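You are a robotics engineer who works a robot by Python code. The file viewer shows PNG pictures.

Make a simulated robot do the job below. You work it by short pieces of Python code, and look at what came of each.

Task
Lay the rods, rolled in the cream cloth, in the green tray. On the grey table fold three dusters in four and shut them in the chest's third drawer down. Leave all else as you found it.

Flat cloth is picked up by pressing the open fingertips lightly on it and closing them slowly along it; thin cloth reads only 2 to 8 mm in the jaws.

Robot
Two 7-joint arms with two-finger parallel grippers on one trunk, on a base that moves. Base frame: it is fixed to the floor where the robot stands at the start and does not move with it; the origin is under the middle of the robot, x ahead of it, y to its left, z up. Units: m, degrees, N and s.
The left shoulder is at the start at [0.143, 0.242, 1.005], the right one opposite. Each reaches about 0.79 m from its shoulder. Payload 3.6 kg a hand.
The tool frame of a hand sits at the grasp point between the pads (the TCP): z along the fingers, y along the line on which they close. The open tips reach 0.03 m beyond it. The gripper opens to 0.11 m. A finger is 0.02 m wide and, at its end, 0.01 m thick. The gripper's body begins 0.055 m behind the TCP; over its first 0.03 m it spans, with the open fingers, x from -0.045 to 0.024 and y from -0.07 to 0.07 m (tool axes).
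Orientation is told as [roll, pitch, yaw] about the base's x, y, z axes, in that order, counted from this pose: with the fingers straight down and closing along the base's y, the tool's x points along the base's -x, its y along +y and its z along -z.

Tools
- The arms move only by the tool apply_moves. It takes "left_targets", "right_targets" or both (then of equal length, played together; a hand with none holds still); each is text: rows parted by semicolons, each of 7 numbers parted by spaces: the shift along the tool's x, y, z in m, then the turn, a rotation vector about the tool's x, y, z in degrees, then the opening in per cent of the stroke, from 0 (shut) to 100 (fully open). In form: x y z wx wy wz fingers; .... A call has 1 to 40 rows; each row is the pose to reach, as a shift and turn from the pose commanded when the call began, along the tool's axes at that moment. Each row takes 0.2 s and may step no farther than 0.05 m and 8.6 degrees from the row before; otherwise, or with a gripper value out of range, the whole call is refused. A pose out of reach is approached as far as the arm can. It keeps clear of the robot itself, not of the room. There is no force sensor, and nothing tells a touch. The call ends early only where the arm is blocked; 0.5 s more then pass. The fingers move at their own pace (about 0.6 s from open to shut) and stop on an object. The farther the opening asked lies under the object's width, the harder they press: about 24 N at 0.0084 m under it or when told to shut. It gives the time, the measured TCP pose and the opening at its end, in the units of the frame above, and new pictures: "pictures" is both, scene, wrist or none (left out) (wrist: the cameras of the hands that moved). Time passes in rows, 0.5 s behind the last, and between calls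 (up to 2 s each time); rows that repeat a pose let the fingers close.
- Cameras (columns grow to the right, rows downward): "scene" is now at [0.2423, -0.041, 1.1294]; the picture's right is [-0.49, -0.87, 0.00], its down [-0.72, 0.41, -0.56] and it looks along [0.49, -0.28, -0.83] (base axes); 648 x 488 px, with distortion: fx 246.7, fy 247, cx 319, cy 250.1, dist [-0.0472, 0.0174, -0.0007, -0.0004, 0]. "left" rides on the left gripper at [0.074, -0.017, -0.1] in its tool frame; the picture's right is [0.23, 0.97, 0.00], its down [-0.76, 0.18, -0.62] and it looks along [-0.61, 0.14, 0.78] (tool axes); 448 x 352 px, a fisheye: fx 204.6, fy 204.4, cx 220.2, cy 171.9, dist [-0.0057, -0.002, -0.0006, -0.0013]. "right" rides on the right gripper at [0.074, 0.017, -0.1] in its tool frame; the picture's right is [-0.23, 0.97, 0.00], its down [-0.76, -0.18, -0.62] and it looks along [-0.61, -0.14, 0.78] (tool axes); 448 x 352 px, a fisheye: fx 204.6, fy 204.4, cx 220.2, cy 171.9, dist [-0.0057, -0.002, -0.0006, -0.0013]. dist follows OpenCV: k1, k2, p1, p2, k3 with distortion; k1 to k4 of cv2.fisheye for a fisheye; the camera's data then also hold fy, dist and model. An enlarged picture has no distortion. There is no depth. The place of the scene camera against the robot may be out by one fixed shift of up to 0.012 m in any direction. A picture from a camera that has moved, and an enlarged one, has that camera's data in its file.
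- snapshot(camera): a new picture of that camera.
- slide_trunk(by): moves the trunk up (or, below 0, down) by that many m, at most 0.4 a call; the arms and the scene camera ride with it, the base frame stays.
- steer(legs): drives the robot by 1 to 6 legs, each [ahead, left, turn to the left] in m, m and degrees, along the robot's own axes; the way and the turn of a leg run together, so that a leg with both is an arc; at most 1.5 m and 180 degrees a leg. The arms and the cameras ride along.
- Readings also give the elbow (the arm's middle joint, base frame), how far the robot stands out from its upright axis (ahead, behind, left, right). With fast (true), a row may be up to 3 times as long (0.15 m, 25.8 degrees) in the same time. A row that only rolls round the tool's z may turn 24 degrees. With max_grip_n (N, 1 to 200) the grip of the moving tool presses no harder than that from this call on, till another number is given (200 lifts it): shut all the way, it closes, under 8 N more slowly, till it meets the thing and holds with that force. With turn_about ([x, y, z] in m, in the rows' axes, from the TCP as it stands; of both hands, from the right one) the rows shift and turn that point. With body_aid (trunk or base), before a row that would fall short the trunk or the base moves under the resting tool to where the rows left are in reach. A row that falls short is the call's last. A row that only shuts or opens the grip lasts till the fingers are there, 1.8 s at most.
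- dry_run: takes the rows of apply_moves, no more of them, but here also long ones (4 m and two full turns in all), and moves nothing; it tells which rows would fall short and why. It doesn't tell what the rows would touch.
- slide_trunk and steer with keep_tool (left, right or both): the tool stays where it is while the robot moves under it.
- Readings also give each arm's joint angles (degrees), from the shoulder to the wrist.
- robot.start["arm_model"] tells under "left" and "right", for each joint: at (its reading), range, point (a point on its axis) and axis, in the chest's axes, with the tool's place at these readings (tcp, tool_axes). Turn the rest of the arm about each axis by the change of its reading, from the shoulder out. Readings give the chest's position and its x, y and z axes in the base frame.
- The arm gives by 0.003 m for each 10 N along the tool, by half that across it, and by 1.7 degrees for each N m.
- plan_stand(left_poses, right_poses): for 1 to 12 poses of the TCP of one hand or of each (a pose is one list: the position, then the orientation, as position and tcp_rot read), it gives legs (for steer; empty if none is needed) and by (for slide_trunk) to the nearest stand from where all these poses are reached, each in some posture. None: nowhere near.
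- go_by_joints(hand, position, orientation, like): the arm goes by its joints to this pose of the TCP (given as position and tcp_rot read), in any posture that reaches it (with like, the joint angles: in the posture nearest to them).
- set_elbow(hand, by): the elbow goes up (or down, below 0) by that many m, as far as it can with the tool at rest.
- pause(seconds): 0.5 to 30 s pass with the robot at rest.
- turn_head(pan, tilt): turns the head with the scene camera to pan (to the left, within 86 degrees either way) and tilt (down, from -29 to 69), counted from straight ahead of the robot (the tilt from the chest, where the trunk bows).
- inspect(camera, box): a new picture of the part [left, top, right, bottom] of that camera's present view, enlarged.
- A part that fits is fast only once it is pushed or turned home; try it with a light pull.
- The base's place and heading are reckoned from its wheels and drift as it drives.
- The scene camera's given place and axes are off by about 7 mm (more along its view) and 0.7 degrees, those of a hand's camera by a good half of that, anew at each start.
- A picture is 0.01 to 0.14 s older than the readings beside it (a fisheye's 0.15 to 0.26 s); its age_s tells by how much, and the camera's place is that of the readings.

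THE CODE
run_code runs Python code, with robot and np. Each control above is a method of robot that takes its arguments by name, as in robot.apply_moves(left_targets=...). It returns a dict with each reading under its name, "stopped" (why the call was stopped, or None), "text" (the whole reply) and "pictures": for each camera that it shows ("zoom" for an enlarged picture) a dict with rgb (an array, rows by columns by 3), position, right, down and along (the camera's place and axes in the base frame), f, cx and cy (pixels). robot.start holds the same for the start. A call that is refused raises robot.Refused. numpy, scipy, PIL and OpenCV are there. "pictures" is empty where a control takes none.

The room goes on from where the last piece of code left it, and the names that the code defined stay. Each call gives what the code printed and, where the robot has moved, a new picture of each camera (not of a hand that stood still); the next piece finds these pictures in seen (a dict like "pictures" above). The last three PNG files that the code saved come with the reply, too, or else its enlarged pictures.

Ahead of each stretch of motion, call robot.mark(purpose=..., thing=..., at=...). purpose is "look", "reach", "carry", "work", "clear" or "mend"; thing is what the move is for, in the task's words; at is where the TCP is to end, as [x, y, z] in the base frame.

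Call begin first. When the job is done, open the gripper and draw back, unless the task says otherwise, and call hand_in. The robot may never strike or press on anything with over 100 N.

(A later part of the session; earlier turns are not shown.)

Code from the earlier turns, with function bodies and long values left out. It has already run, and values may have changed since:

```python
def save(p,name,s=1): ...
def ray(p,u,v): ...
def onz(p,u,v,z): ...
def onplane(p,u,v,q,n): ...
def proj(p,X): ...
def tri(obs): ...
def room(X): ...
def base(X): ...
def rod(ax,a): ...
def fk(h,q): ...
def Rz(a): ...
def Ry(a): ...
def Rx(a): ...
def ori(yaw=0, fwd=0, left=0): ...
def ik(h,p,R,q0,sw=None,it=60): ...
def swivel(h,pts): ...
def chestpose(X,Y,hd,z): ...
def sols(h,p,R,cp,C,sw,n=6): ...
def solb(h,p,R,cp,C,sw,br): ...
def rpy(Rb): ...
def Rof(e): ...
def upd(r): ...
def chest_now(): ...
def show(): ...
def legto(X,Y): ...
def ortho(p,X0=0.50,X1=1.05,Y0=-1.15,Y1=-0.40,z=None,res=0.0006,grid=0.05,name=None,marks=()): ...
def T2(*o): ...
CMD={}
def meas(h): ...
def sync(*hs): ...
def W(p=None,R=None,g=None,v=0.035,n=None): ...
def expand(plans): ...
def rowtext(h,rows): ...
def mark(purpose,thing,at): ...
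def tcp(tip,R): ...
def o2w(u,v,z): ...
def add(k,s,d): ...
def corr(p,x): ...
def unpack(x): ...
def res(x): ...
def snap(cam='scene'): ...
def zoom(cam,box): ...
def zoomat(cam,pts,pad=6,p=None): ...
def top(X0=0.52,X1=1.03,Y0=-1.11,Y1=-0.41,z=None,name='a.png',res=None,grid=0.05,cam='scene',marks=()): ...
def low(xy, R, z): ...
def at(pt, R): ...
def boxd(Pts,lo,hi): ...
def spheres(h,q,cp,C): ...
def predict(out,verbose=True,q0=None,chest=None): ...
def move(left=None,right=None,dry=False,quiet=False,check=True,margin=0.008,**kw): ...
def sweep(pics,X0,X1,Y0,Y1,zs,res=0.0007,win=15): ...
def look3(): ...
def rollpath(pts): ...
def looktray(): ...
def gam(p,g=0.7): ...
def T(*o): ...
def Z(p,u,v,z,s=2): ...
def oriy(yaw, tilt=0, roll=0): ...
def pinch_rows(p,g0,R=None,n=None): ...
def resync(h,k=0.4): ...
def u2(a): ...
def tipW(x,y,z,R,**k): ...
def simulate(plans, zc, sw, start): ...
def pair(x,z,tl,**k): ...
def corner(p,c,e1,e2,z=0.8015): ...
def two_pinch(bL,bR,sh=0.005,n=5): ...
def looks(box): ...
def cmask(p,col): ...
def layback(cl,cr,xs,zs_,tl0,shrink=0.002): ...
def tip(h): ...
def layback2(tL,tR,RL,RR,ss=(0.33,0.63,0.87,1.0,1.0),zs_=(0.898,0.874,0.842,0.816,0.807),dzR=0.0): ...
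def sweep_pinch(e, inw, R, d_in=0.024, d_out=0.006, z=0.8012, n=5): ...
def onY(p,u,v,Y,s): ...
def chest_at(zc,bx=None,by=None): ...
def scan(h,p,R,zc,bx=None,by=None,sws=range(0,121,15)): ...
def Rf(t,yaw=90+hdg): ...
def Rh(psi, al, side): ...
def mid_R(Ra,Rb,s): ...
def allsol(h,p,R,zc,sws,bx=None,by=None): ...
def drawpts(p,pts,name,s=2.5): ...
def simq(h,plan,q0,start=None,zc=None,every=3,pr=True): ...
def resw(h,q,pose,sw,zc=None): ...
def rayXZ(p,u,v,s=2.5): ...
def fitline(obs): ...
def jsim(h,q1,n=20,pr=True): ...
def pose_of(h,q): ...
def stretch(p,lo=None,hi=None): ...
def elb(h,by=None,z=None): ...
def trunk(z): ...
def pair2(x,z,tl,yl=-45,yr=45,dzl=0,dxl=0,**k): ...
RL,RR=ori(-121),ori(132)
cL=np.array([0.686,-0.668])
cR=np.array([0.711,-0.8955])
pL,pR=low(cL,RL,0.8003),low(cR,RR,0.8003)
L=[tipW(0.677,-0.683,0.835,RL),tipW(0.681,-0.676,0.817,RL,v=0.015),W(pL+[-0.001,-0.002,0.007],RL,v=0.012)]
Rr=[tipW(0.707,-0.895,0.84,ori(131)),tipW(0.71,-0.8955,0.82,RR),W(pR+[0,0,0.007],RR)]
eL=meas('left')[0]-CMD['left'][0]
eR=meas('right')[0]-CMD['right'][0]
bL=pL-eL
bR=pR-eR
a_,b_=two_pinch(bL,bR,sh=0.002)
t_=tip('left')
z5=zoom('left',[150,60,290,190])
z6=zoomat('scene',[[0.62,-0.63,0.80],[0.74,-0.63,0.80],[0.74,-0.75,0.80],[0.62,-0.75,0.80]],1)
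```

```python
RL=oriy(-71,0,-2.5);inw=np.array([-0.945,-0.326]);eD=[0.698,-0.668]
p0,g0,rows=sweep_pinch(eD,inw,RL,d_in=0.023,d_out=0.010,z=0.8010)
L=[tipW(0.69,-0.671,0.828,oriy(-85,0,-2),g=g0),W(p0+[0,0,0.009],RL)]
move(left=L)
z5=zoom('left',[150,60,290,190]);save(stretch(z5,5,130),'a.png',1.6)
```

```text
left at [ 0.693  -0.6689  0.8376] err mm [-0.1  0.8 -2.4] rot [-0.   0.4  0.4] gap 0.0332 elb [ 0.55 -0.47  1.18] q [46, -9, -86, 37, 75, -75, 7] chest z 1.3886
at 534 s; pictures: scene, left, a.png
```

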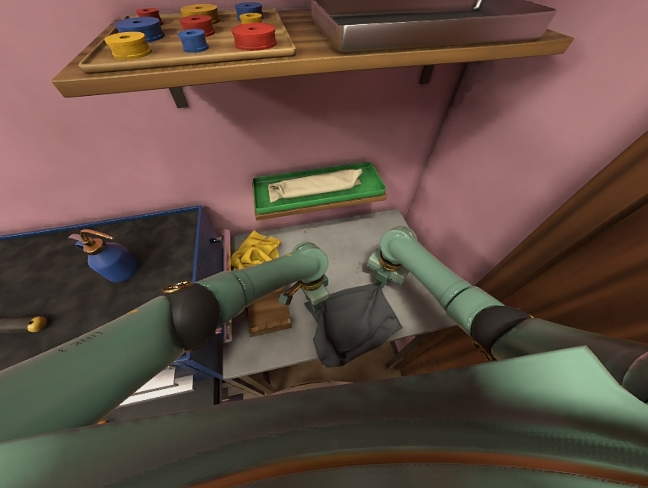

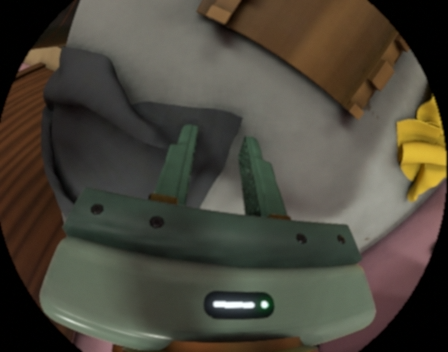

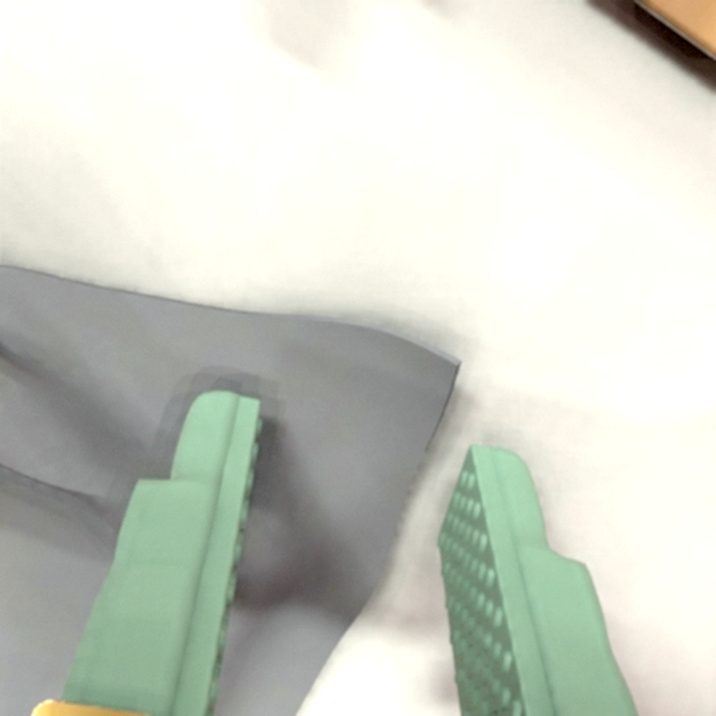

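```python
e=meas('left')[0]-CMD['left'][0]
p0,g0,rows=sweep_pinch([0.697,-0.6645],inw,RL,d_in=0.023,d_out=0.010,z=0.8010)
for w in rows:
    if w['p'] is not None: w['p']=w['p']-e*[1,1,0.7]
move(left=rows)
z5=zoom('left',[150,60,290,190]);save(stretch(z5,5,130),'a.png',1.4)
p2=top(0.50,0.86,-1.0,-0.58,name='b.png');ortho(dict(p2,rgb=stretch(p2,15,170)),0.50,0.86,-1.0,-0.58,0.802,0.0004,0.05,'b.png')
print(np.linalg.norm(tip('left')-tip('right')))
```

```text
left at [ 0.6788 -0.6708  0.8297] err mm [-0.6  0.6 -2.1] rot [-0.   0.3  0.3] gap 0.0021 elb [ 0.54 -0.46  1.17] q [45, -9, -86, 40, 74, -75, 9] chest z 1.3887
b.png X=0.860-v*0.000379 Y=-0.580-u*0.000379
0.22344904640978844
at 536 s; pictures: scene, left, a.png, b.png
```

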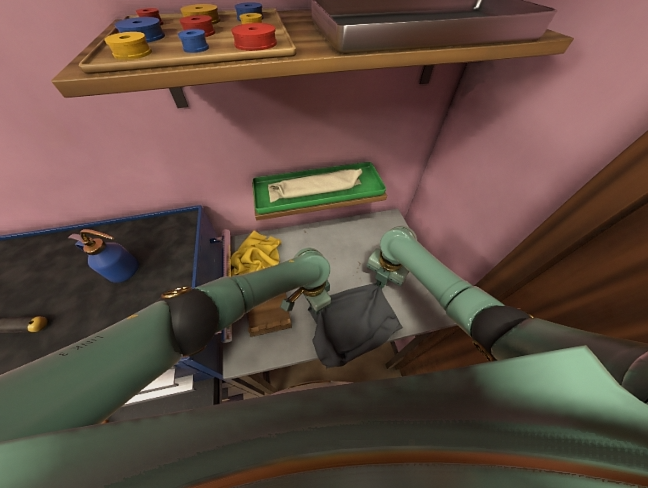

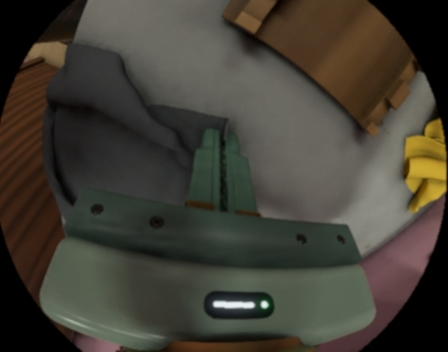

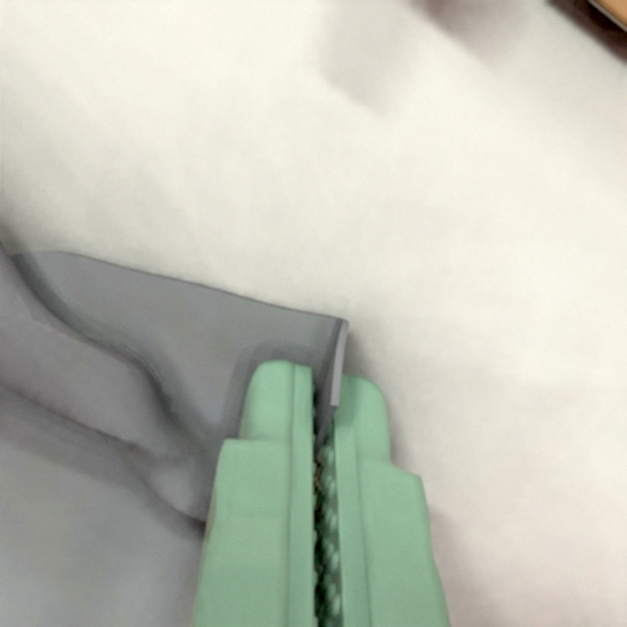

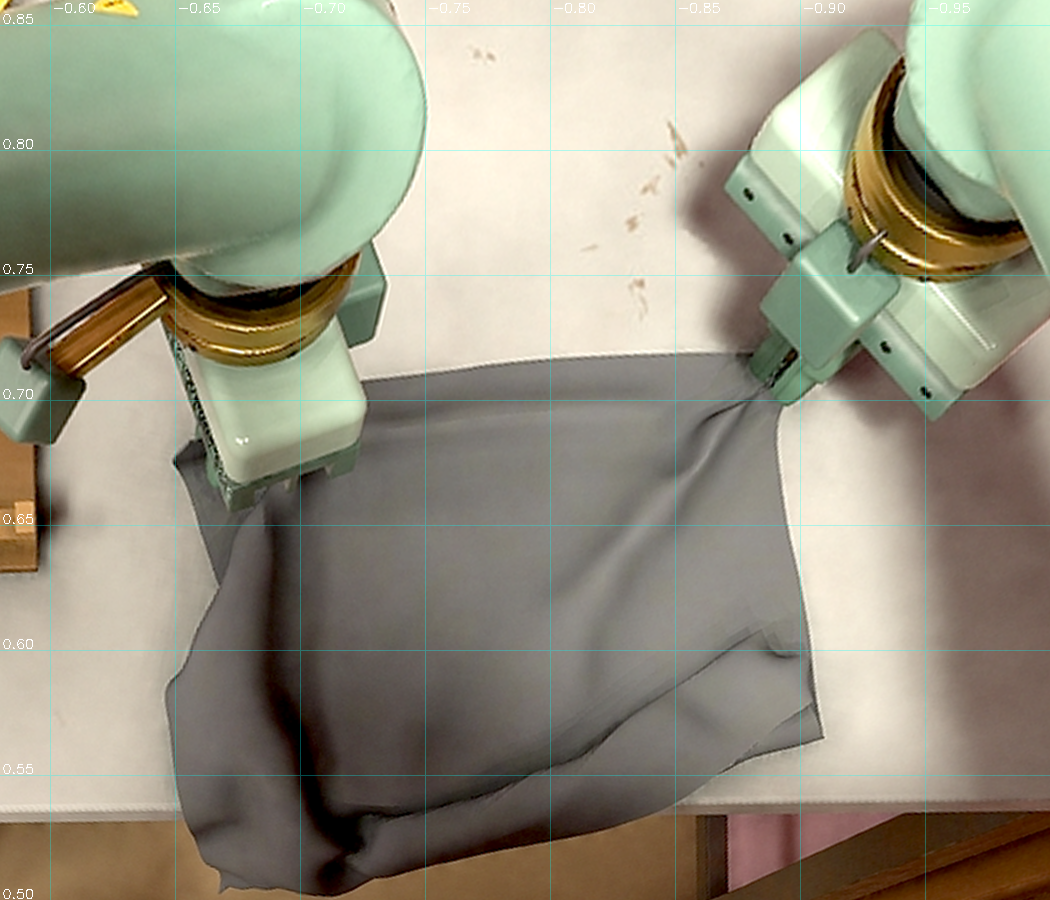

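```python
yc,hw=-0.785,0.109
resync('left',0.6);resync('right',0.6)
a1=(tipW(0.69,-0.674,0.86,ori(-77,5)),tipW(0.712,-0.892,0.86,ori(133,5)))
ws=[a1,pair2(0.722,0.95,14,-84,135),pair2(0.755,1.04,22,-86,135),pair2(0.78,1.10,26,-86,135)]
L=[w[0] for w in ws];Rr=[w[1] for w in ws]
mark('work','grey duster',[0.767,-0.894,1.127])
move(left=L,right=Rr,dry=True)
move(left=L,right=Rr)
zs=zoomat('scene',[[0.68,-0.6,0.8],[0.85,-0.97,0.8],[0.78,-0.62,1.1],[0.78,-0.94,1.1]]);save(stretch(zs,5,150),'b.png',1.5)
pl0=snap('left');pr=snap('right');save(gam(pl0,0.6),'a.png',2);save(gam(pr,0.6),'c.png',2)
```

```text
pred left 10 rows bad [] elbow [ 0.56 -0.44  1.17] [ 0.64 -0.39  1.29] q [47, -4, -89, 53, 71, -112, 17] [72, 6, -83, 90, 81, -80, 35]
 pred right 10 rows bad [] elbow [ 0.4  -0.99  1.11] [ 0.46 -0.95  1.14] q [16, 19, -27, 72, 53, -129, -89] [28, 25, -17, 111, 72, -96, -67]
  every row is in reach
left at [ 0.7679 -0.6745  1.1297] err mm [1.1 1.5 2.7] rot [ 0.   0.1 -0.3] gap 0.0017 elb [ 0.64 -0.39  1.29] q [73, 6, -84, 90, 82, -111, 35] chest z 1.3887
right at [ 0.766  -0.8926  1.1276] err mm [-0.8  1.4  0.6] rot [-0.3  0.1 -0. ] gap 0.0025 elb [ 0.45 -0.98  1.14] q [28, 23, -17, 112, 72, -130, -67] chest z 1.3887
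at 541 s; pictures: scene, right, left, b.png, a.png, c.png
```

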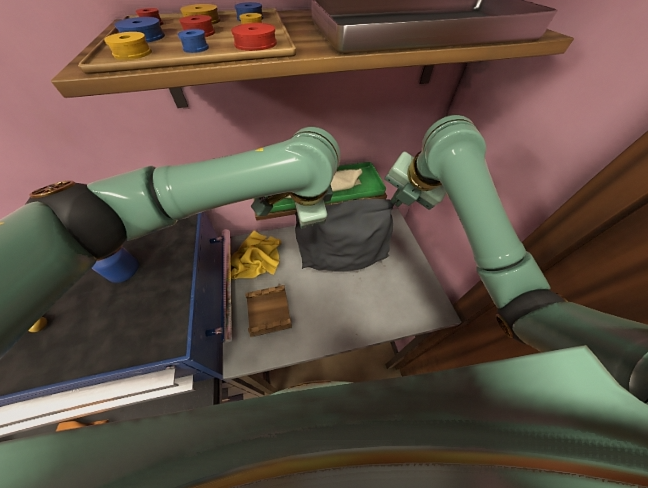

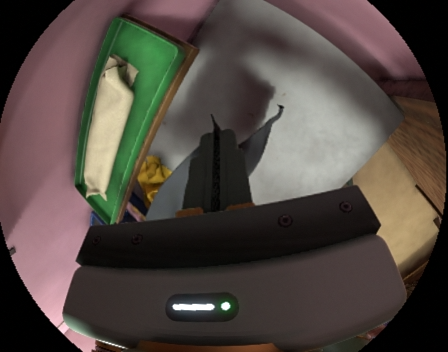

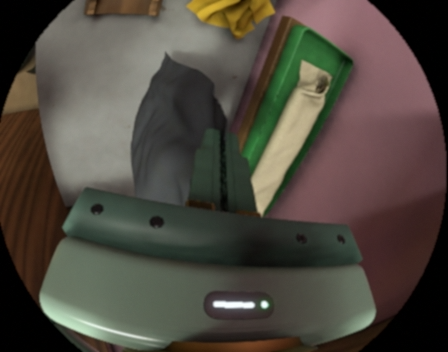

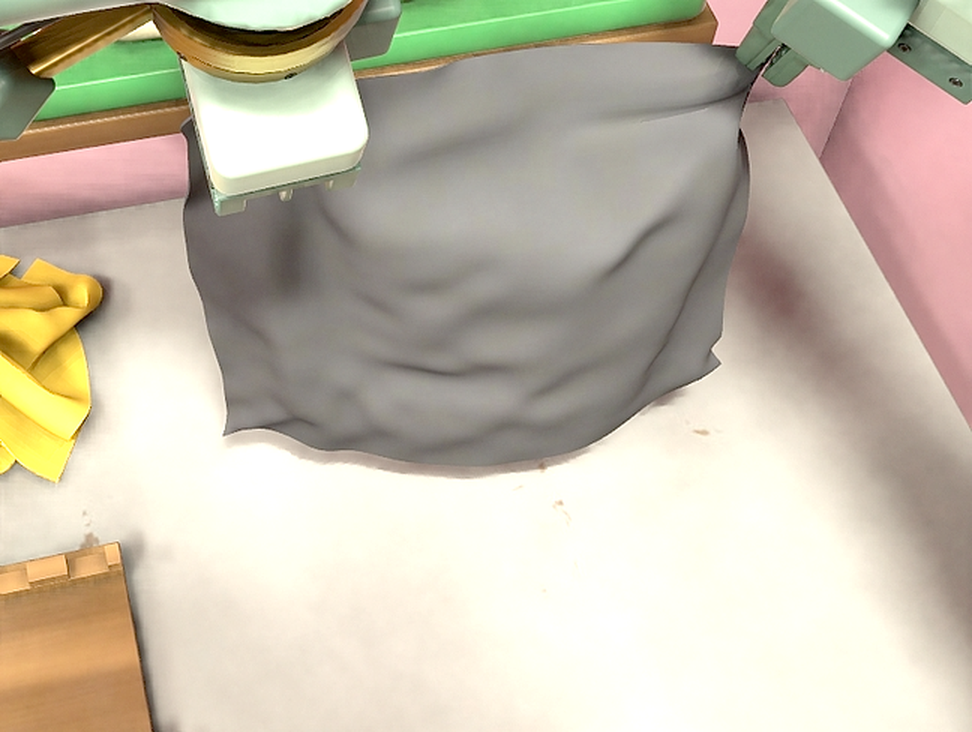

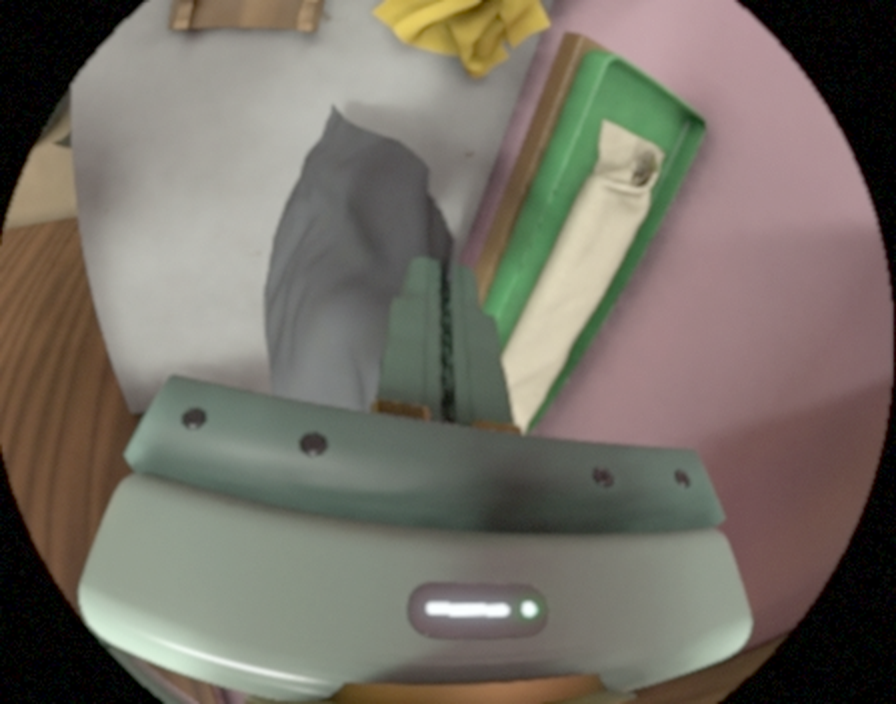

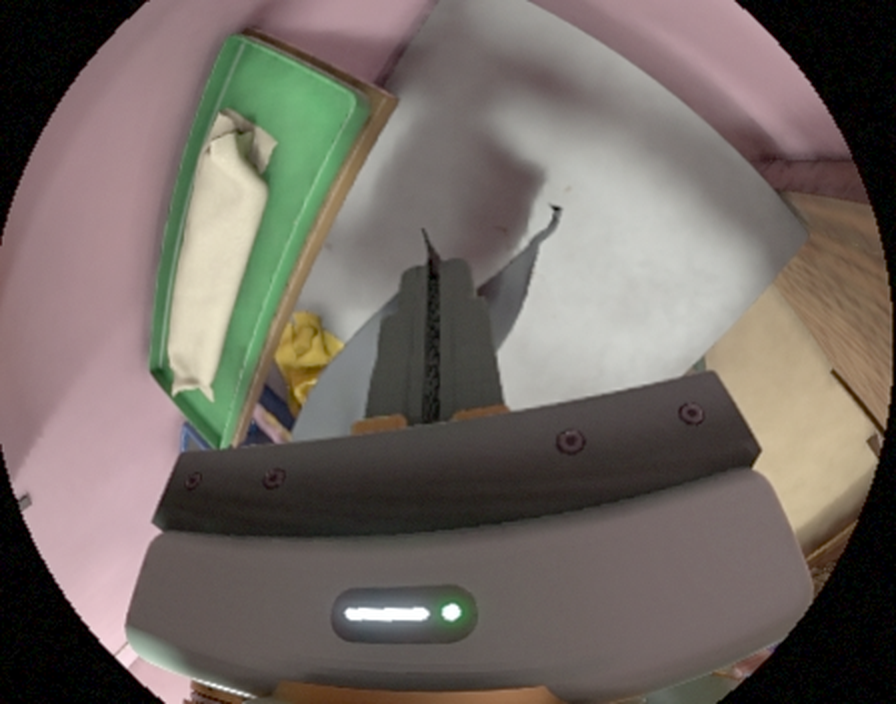

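```python
ws=[pair2(0.765,1.065,24,-86,135),pair2(0.70,1.035,21,-86,135),pair2(0.625,0.995,15,-86,135),pair2(0.582,0.935,8,-86,135)]
L=[w[0] for w in ws];Rr=[w[1] for w in ws]
mark('work','grey duster',[0.578,-0.894,0.965])
move(left=L,right=Rr)
p2=top(0.54,0.90,-1.0,-0.58,name='b.png');ortho(dict(p2,rgb=stretch(p2,15,170)),0.54,0.90,-1.0,-0.58,0.802,0.0004,0.05,'b.png')
for h,c,n in(('left',(0.68,-0.68),'a.png'),('right',(0.68,-0.885),'c.png')):
    p=snap(h);ortho(dict(p,rgb=stretch(p,10,170)),c[0]-0.10,c[0]+0.10,c[1]-0.10,c[1]+0.10,0.8015,0.0003,0.02,n)
```

```text
left at [ 0.5792 -0.6752  0.9642] err mm [ 1.4  0.8 -0.5] rot [ 0.2 -0.2 -0.1] gap 0.0017 elb [ 0.58 -0.39  1.19] q [53, 5, -98, 98, 76, -106, 49] chest z 1.3883
right at [ 0.5768 -0.8944  0.9658] err mm [-1.  -0.4  1.1] rot [-0.1 -0.1 -0.1] gap 0.0025 elb [ 0.29 -1.01  1.11] q [-7, 30, -16, 123, 63, -118, -70] chest z 1.3883
b.png X=0.900-v*0.000379 Y=-0.580-u*0.000379
at 545 s; pictures: scene, right, left, b.png, a.png, c.png
```

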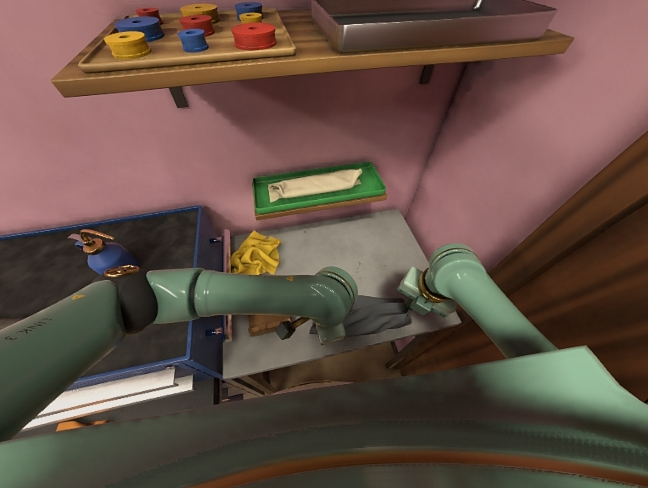

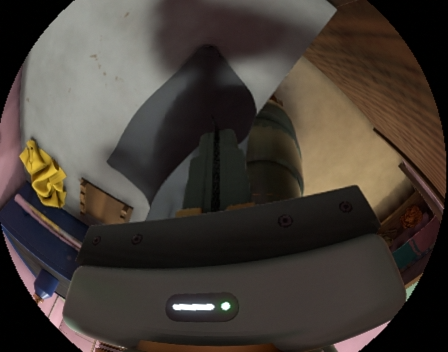

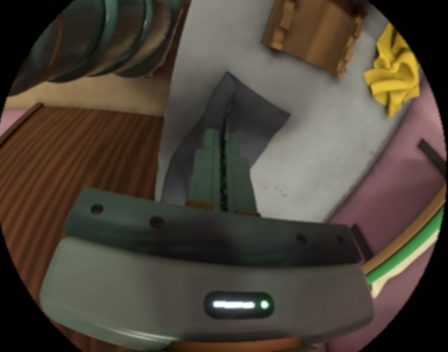

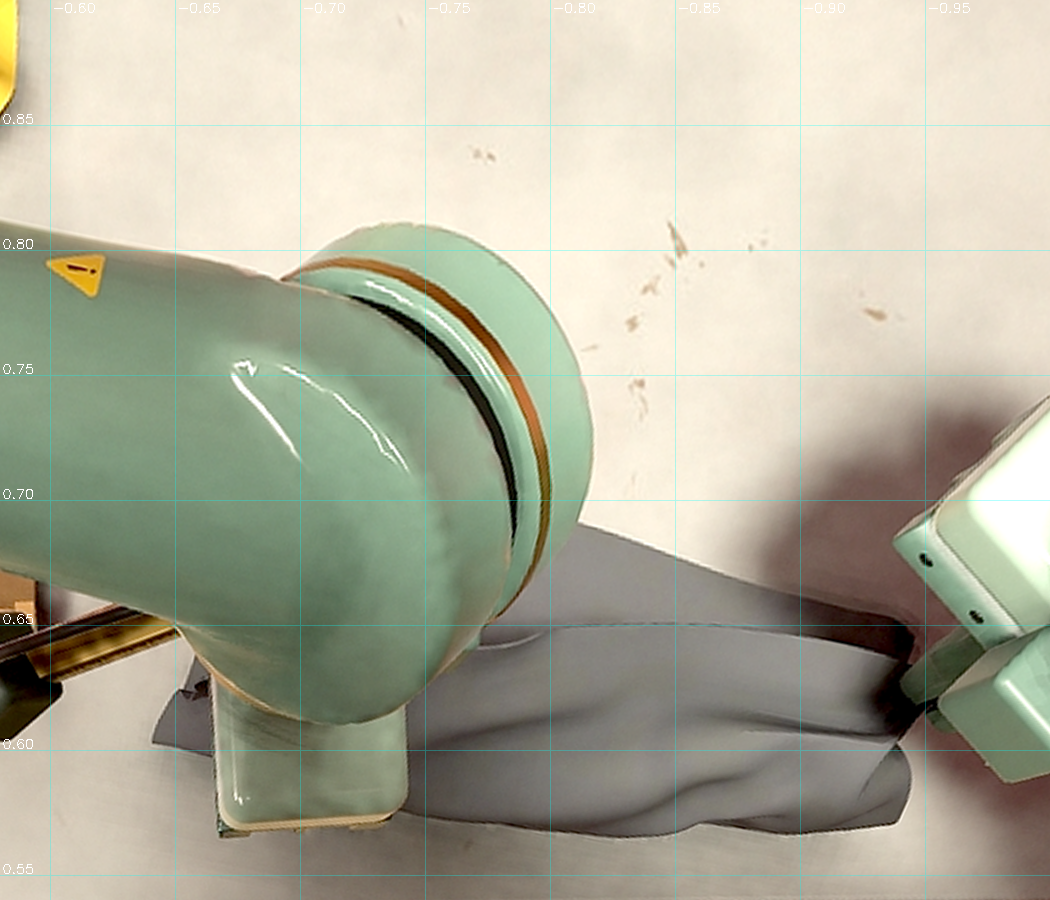

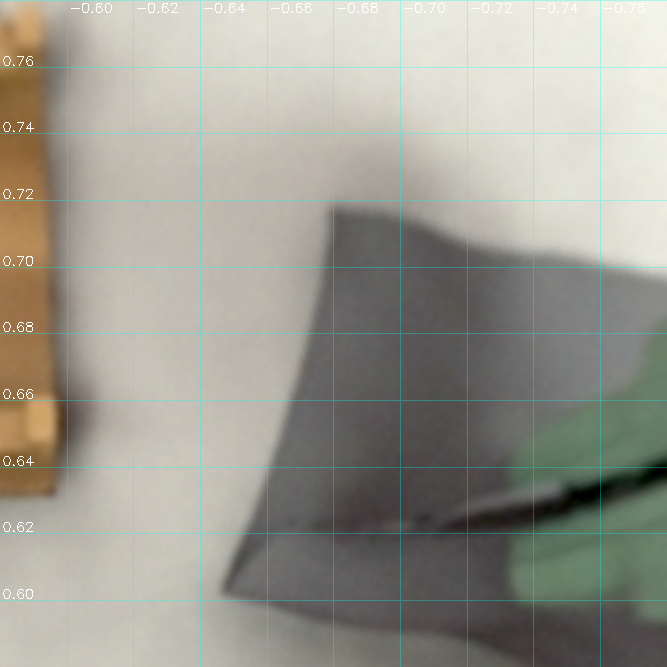

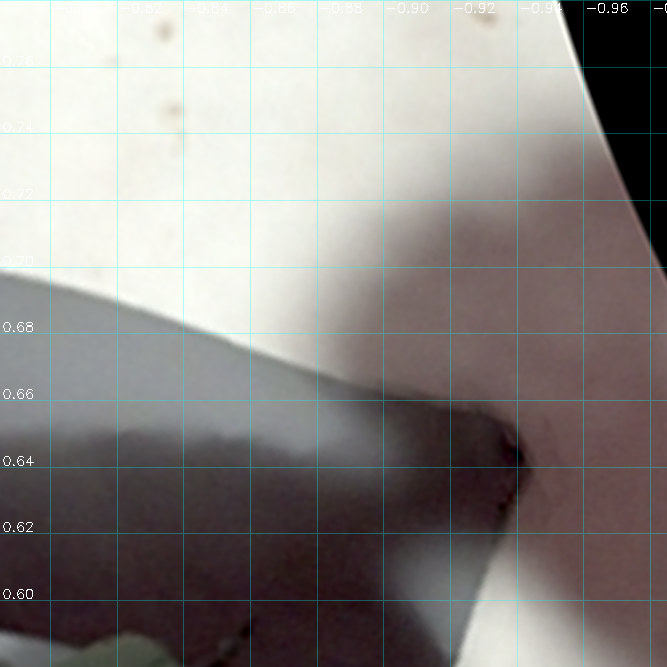

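```python
z4=zoom('right',[165,25,275,135]);save(stretch(z4,5,100),'a.png',2)
z7=zoom('right',[90,50,230,220]);save(stretch(z7,5,130),'c.png',2)
z6=zoomat('scene',[[0.55,-0.84,0.80],[0.70,-0.84,0.80],[0.70,-0.97,0.80],[0.55,-0.97,0.80]],1);save(stretch(z6,5,110),'b.png',1.5)
```

```text
at 545 s; pictures: a.png, c.png, b.png
```

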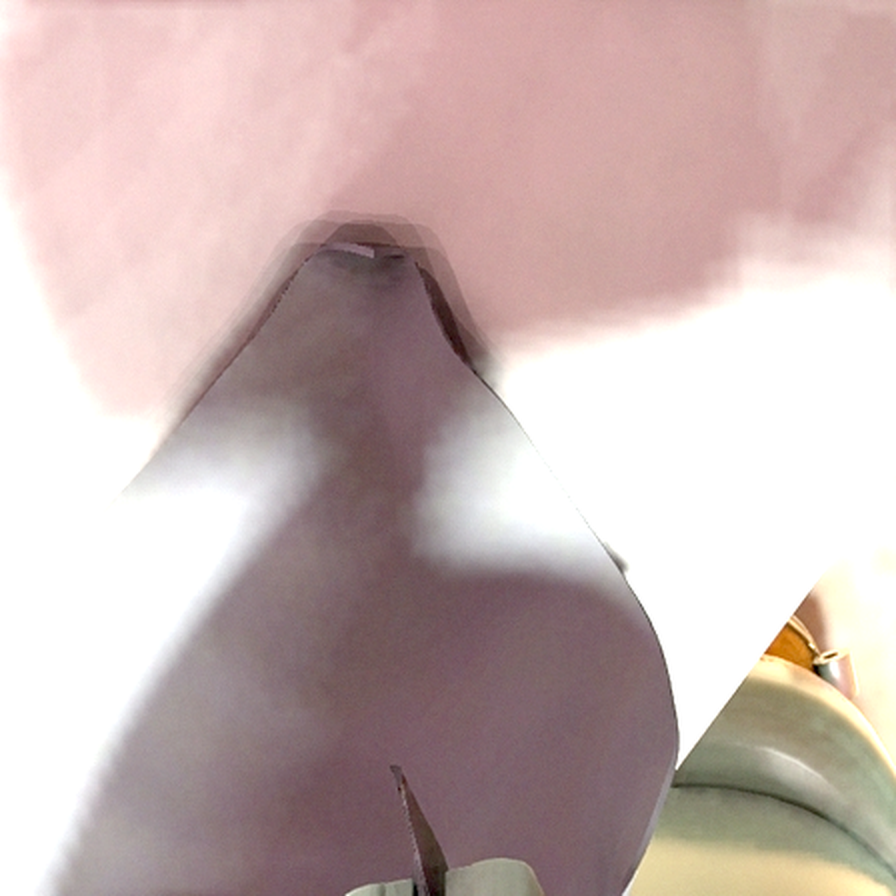

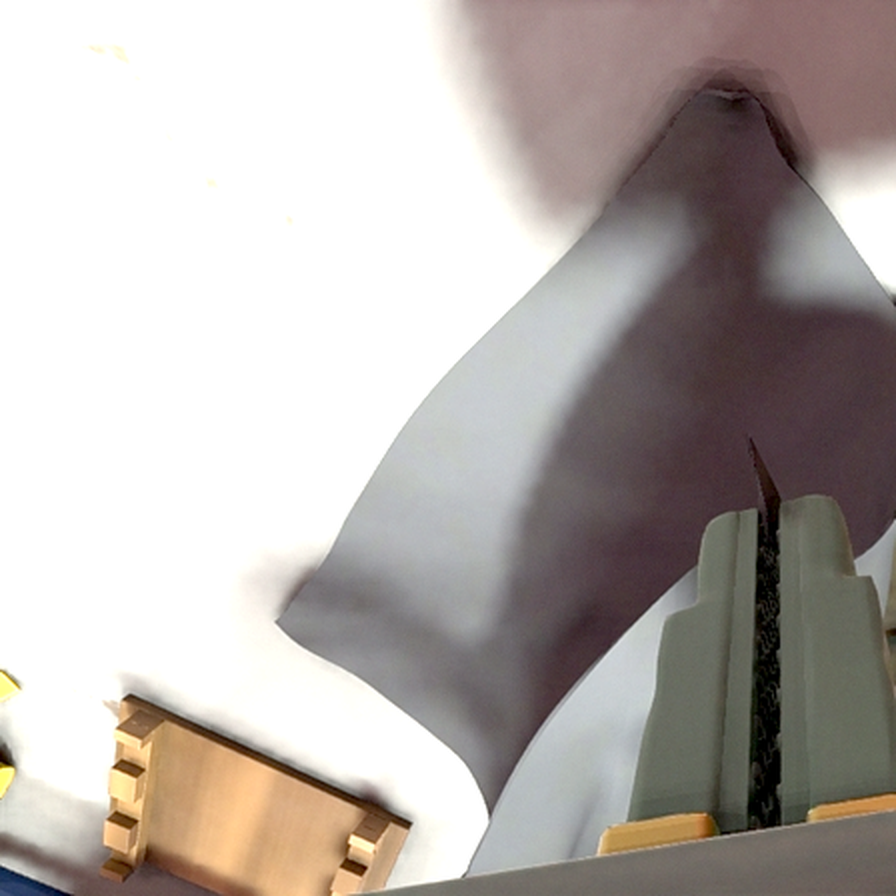

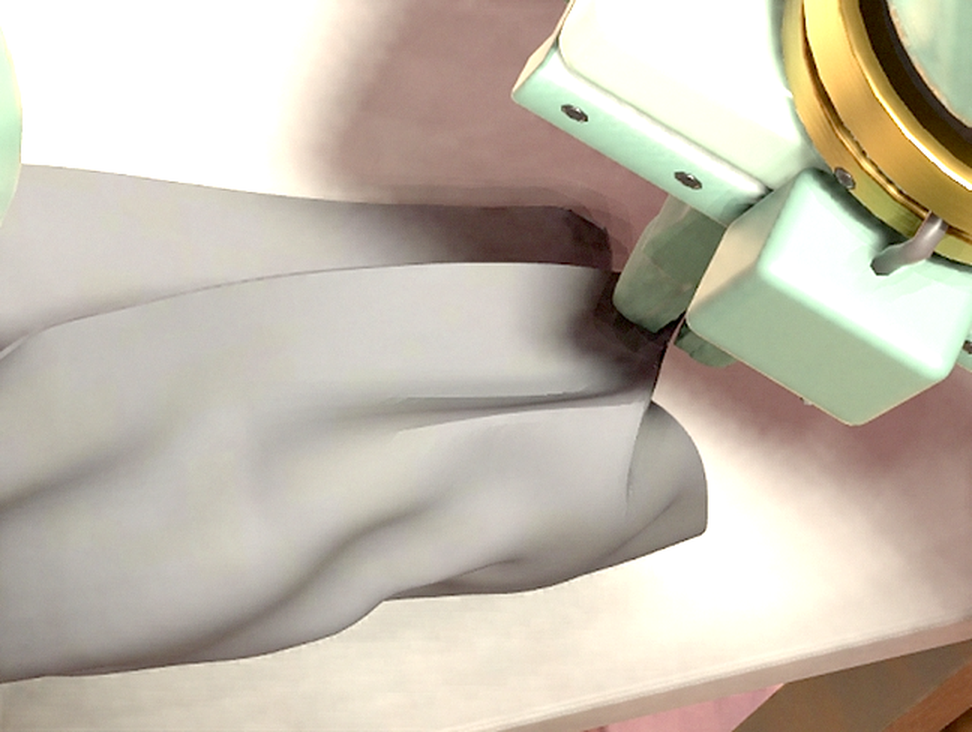

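```python
elb('right',-0.025)
Cc=np.array([0.717,-0.679]);Bc=np.array([0.652,-0.951]);u_=(Bc-Cc)/np.linalg.norm(Bc-Cc);n_=np.array([-u_[1],u_[0]])
tL=Cc-0.022*n_+0.029*u_;tR=Bc-0.021*n_-0.031*u_;print(tL,tR,np.linalg.norm(tL-tR),n_)
def arc(t,yaw,tl):
    return [tipW(*(t-d*n_),z_,ori(yaw,k*tl),v=0.025) for d,z_,k in((0.128,0.905,0.6),(0.088,0.893,0.7),(0.048,0.872,0.8),(0.017,0.843,1),(0.002,0.819,1),(0.0,0.8075,1))]
L=arc(tL,-101,7);Rr=arc(tR,123,3)
move(left=L,right=Rr,dry=True)
```

```text
right elbow [ 0.274 -0.943  1.087] None [-10, 17, -7, 123, 58, -125, -80] err [-0.4 -0.2  0.4]
[ 0.6889 -0.7021] [ 0.6388 -0.916 ] 0.2196609968329305 [ 0.9726 -0.2324]
 pred left 12 rows bad [] elbow [ 0.54 -0.49  1.18] [ 0.58 -0.39  1.19] q [47, -13, -100, 39, 67, -104, -11] [53, 5, -95, 97, 76, -70, 43]
 pred right 12 rows bad [] elbow [ 0.22 -0.94  1.08] [ 0.34 -0.92  1.09] q [-20, 14, -11, 84, 45, -126, -88] [4, 16, -5, 125, 57, -97, -71]
  every row is in reach
at 546 s; pictures: scene
```

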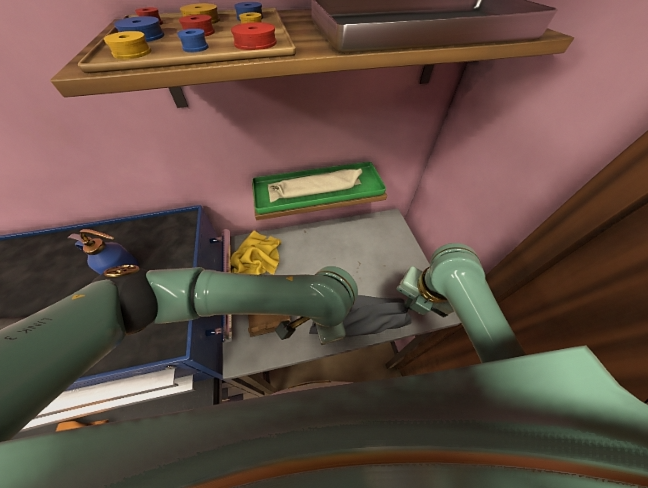

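```python
mark('work','grey duster',[0.638,-0.916,0.838])
move(left=L[:4],right=Rr[:4])
p2=top(0.48,0.80,-1.0,-0.60,name='b.png');ortho(dict(p2,rgb=stretch(p2,15,170)),0.48,0.80,-1.0,-0.60,0.802,0.00038,0.05,'b.png')
for h,c,n in(('left',(0.68,-0.69),'a.png'),('right',(0.62,-0.91),'c.png')):
    p=snap(h);ortho(dict(p,rgb=stretch(p,5,150)),c[0]-0.10,c[0]+0.08,c[1]-0.09,c[1]+0.09,0.8015,0.00027,0.02,n)
```

```text
left at [ 0.6669 -0.6966  0.8706] err mm [-1.7  1.5 -2.2] rot [ 0.1 -0.2 -0.2] gap 0.0022 elb [ 0.56 -0.45  1.18] q [49, -5, -96, 59, 68, -80, 2] chest z 1.3888
right at [ 0.621  -0.9102  0.8746] err mm [0.4 1.8 1.6] rot [-0.1  0.3  0.2] gap 0.0025 elb [ 0.32 -0.94  1.08] q [0, 15, -9, 96, 48, -108, -82] chest z 1.3888
b.png X=0.800-v*0.000337 Y=-0.600-u*0.000337
at 548 s; pictures: scene, right, left, b.png, a.png, c.png
```

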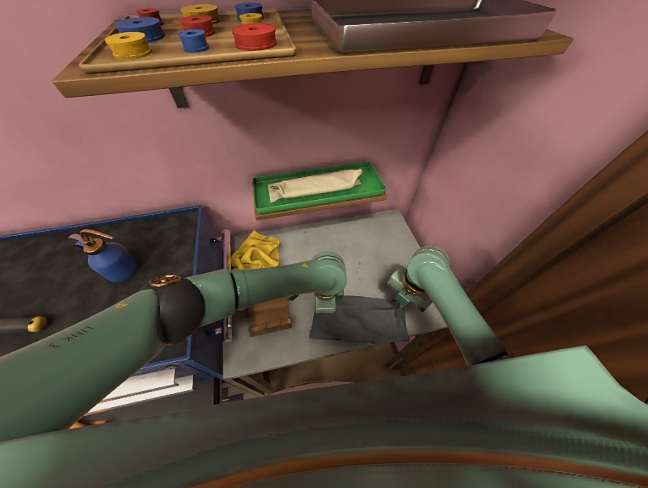

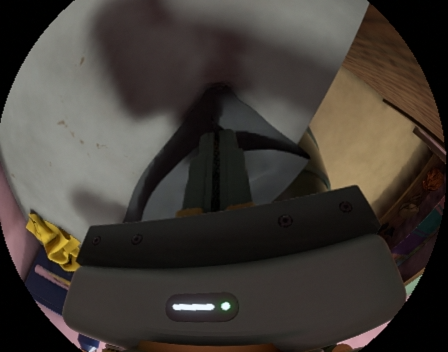

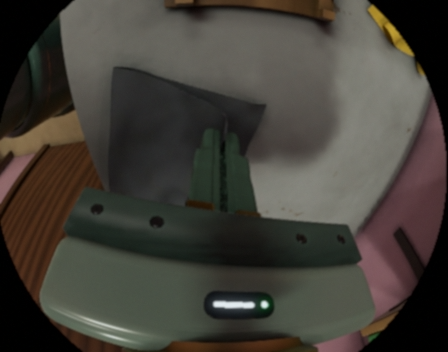

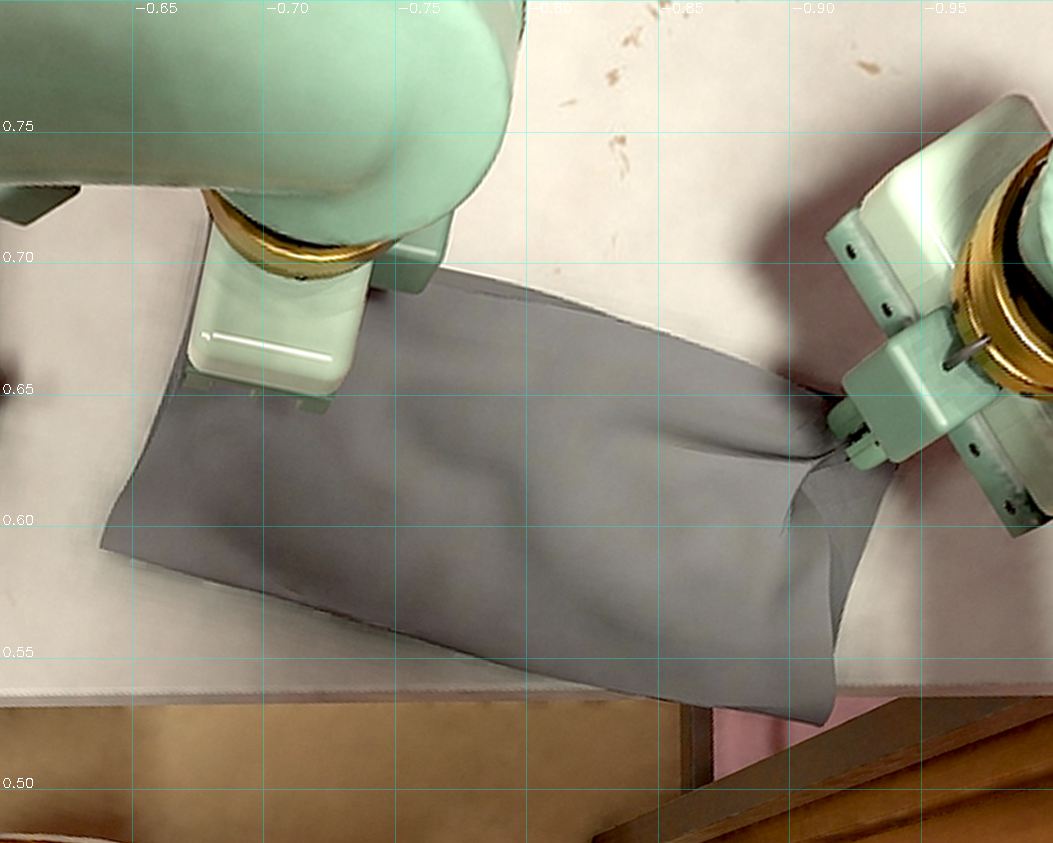

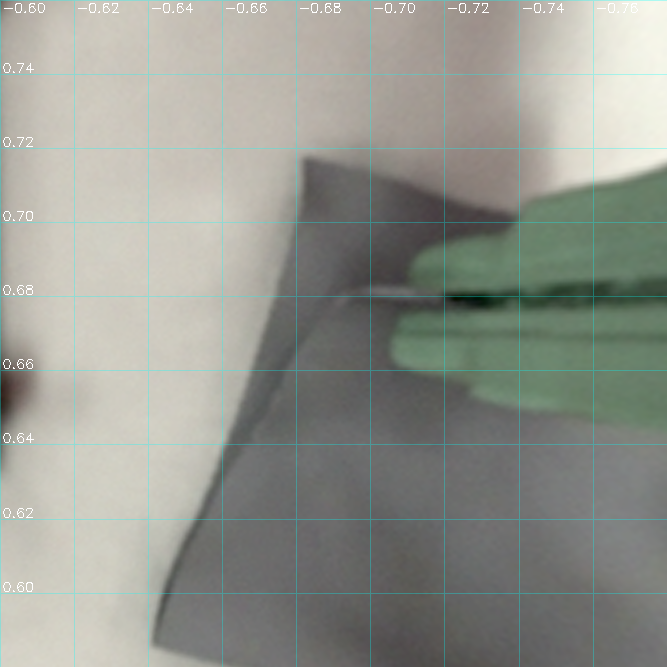

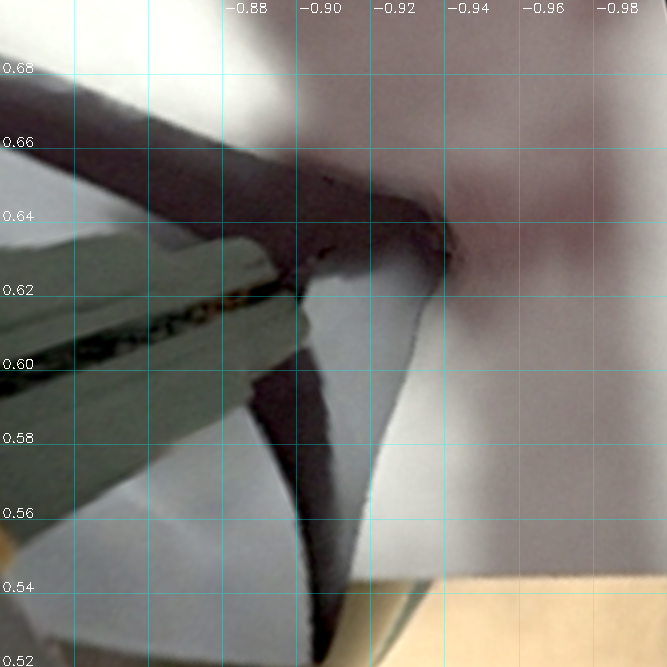

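```python
tL=np.array([0.689,-0.702]);tR=np.array([0.634,-0.9155]);n_=np.array([0.961,-0.275]);u_=np.array([-0.275,-0.961])
RL=ori(-104,7);RR=ori(121,3)
L=[tipW(*(tL-0.002*n_),0.82,RL,v=0.02),tipW(*tL,0.8085,RL,v=0.012)]
Rr=[tipW(*(tR-0.002*n_),0.819,RR,v=0.02),tipW(*tR,0.807,RR,v=0.012)]
move(left=L,right=Rr)
mark('clear','grey duster',[0.6,-0.92,0.9])
RL2=ori(-104,10)
L=[tipW(*(tL+0.016*n_),0.8105,RL2,g=0.036,n=3),tipW(*(tL+0.032*n_),0.815,ori(-104,13),v=0.012),tipW(*(tL+0.03*n_),0.85,ori(-100,12)),tipW(0.68,-0.65,0.90,ori(-75,8))]
Rr=[tipW(*tR,0.8085,RR,g=0.034,n=3),tipW(*tR,0.825,RR),tipW(*(tR+[0,-0.003]),0.855,ori(114,3)),tipW(0.62,-0.92,0.89,ori(85,2))]
move(left=L,right=Rr)
p2=top(0.48,0.80,-1.0,-0.60,name='b.png');ortho(dict(p2,rgb=stretch(p2,15,150)),0.48,0.80,-1.0,-0.60,0.803,0.00038,0.05,'b.png')
for h,c,n in(('left',(0.68,-0.70),'a.png'),('right',(0.60,-0.90),'c.png')):
    p=snap(h);ortho(dict(p,rgb=stretch(p,5,150)),c[0]-0.10,c[0]+0.08,c[1]-0.09,c[1]+0.09,0.803,0.00027,0.02,n)
```

```text
left at [ 0.6863 -0.7015  0.8376] err mm [ 1.   0.5 -0.7] rot [-0.1 -0.1 -0.3] gap 0.0022 elb [ 0.55 -0.49  1.18] q [47, -12, -96, 40, 67, -69, -14] chest z 1.3888
right at [ 0.6337 -0.9136  0.8365] err mm [ 1.2  1.9 -0.5] rot [-0.2 -0.  -0.1] gap 0.0025 elb [ 0.34 -0.93  1.09] q [3, 15, -11, 85, 44, -97, -86] chest z 1.3888
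left at [ 0.6765 -0.6481  0.9297] err mm [ 0.7  1.9 -0. ] rot [ 0.1  0.  -0.3] gap 0.0361 elb [ 0.59 -0.38  1.19] q [53, 8, -92, 82, 72, -92, 35] chest z 1.3884
right at [ 0.6201 -0.9191  0.9196] err mm [ 1.2  0.9 -0.4] rot [-0.2  0.   0.2] gap 0.0344 elb [ 0.33 -0.88  1.08] q [0, 3, 5, 104, 47, -125, -49] chest z 1.3884
b.png X=0.800-v*0.000337 Y=-0.600-u*0.000337
at 552 s; pictures: scene, right, left, b.png, a.png, c.png
```

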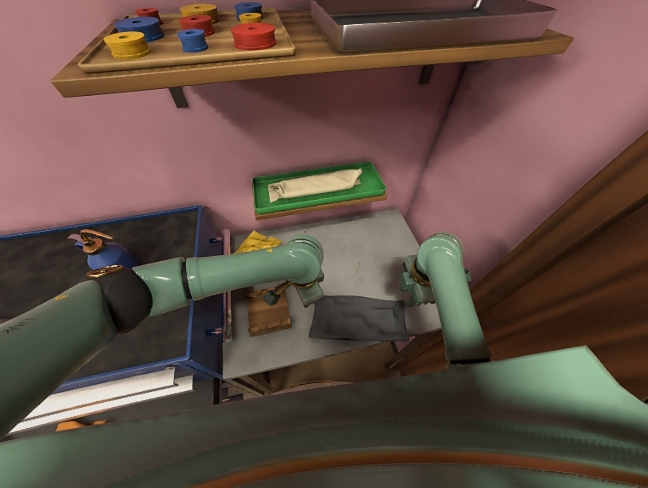

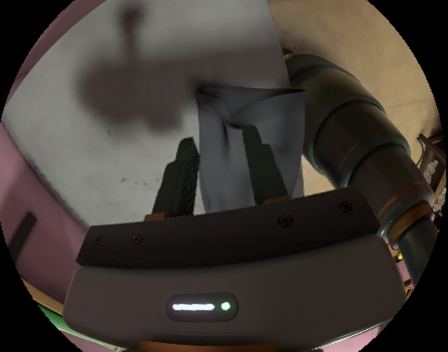

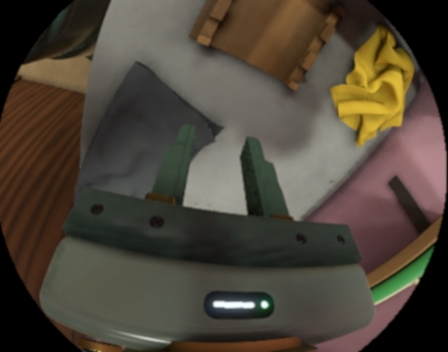

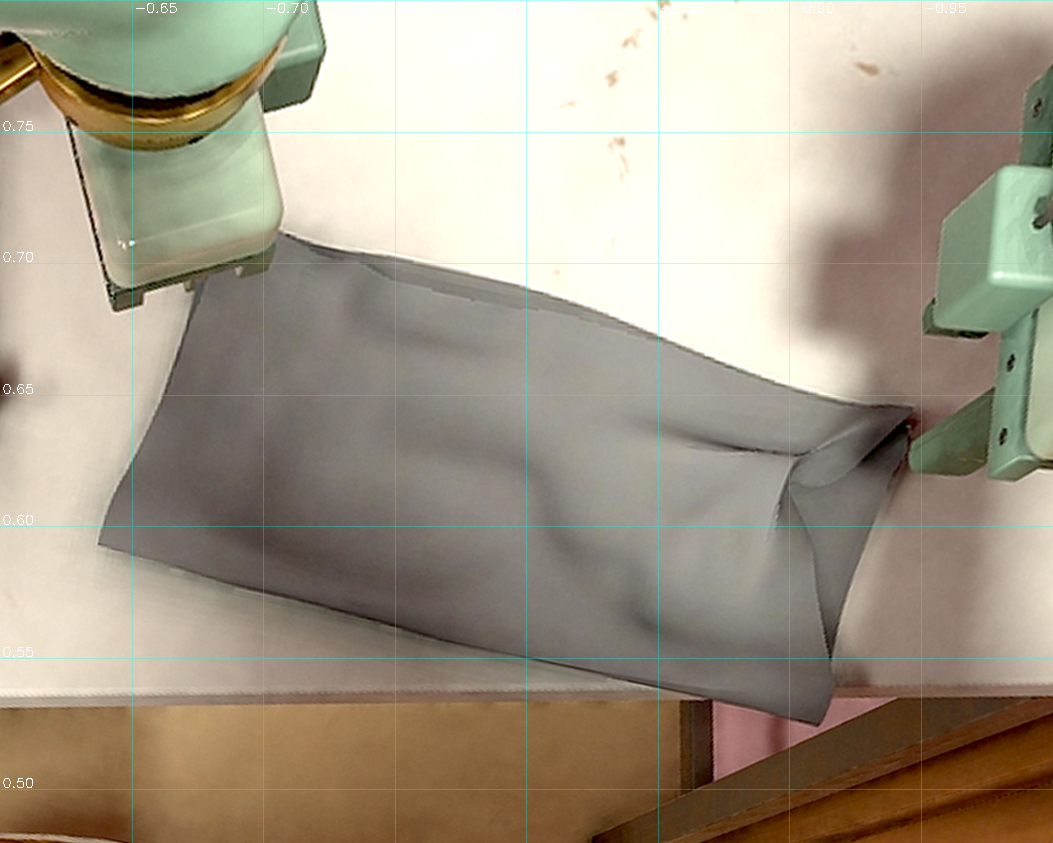

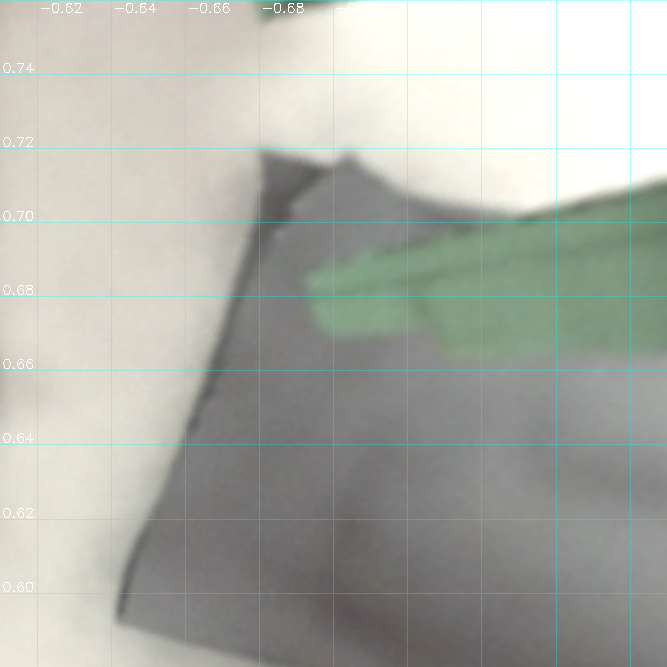

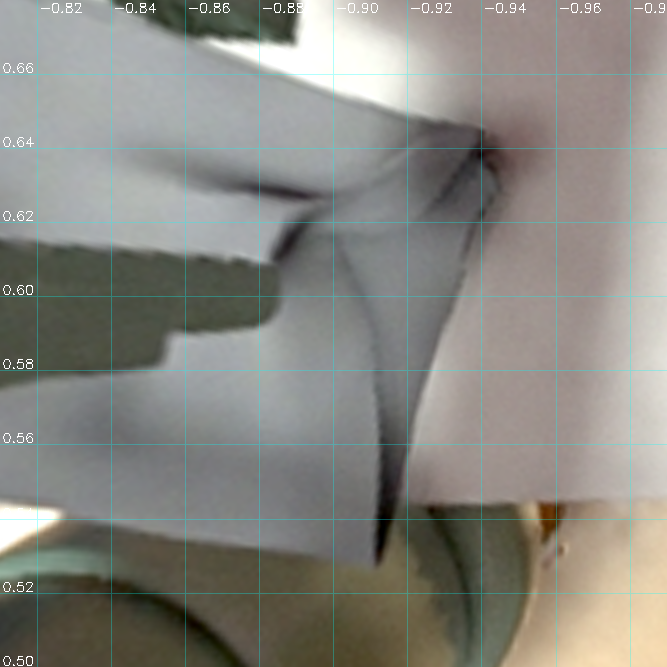

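```python
E0=np.array([0.585,-0.9265]);v_=np.array([0.261,0.965]);hd=np.degrees(np.arctan2(v_[1],v_[0]))-90
def Rs(lean,yaw=0,flip=0): return Rz(hd)@ori(yaw+flip,0,lean)
for flip in(0,180):
    Rp=Rs(4,0,flip)
    p0,g0,rows=sweep_pinch(E0,v_,Rp,d_in=0.036,d_out=0.007,z=0.8012)
    app=[tipW(0.597,-0.915,0.85,Rs(3,0,25 if flip==0 else 160),g=g0),W(p0+[0,0,0.012],Rp)]
    arc2=[tipW(*(E0+s*v_),z_,Rs(l,0,flip),v=0.025) for s,z_,l in((0.040,0.83,2),(0.062,0.86,-3),(0.10,0.888,-10),(0.15,0.897,-17),(0.20,0.876,-23),(0.235,0.842,-24),(0.248,0.818,-24))]
    print(flip);move(right=app+arc2,left=[tipW(0.62,-0.55,0.93,ori(-45,5)),tipW(0.585,-0.485,0.94,ori(-25,4))],dry=True)
```

```text
0
 pred left 30 rows bad [] elbow [ 0.53 -0.37  1.19] [ 0.59 -0.2   1.21] q [46, 10, -92, 85, 73, -102, 40] [53, 42, -89, 122, 75, -94, 93]
 pred right 30 rows bad [21, 22, 23, 24, 25, 26, 27, 29] elbow [ 0.33 -0.87  1.08] [ 0.44 -0.73  1.13] q [-1, -23, -21, 44, 3, -125, -44] [22, 1, 29, 104, 46, -104, 82]
  every row is in reach
180
 pred left 27 rows bad [] elbow [ 0.53 -0.36  1.19] [ 0.59 -0.2   1.21] q [46, 11, -91, 86, 73, -102, 41] [53, 42, -89, 122, 75, -94, 93]
 pred right 27 rows bad [] elbow [ 0.31 -0.98  1.08] [ 0.47 -0.77  1.13] q [-3, -14, -47, 44, 35, -145, -123] [28, 24, 3, 104, 57, -96, -55]
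  every row is in reach
at 552 s; pictures: scene
```

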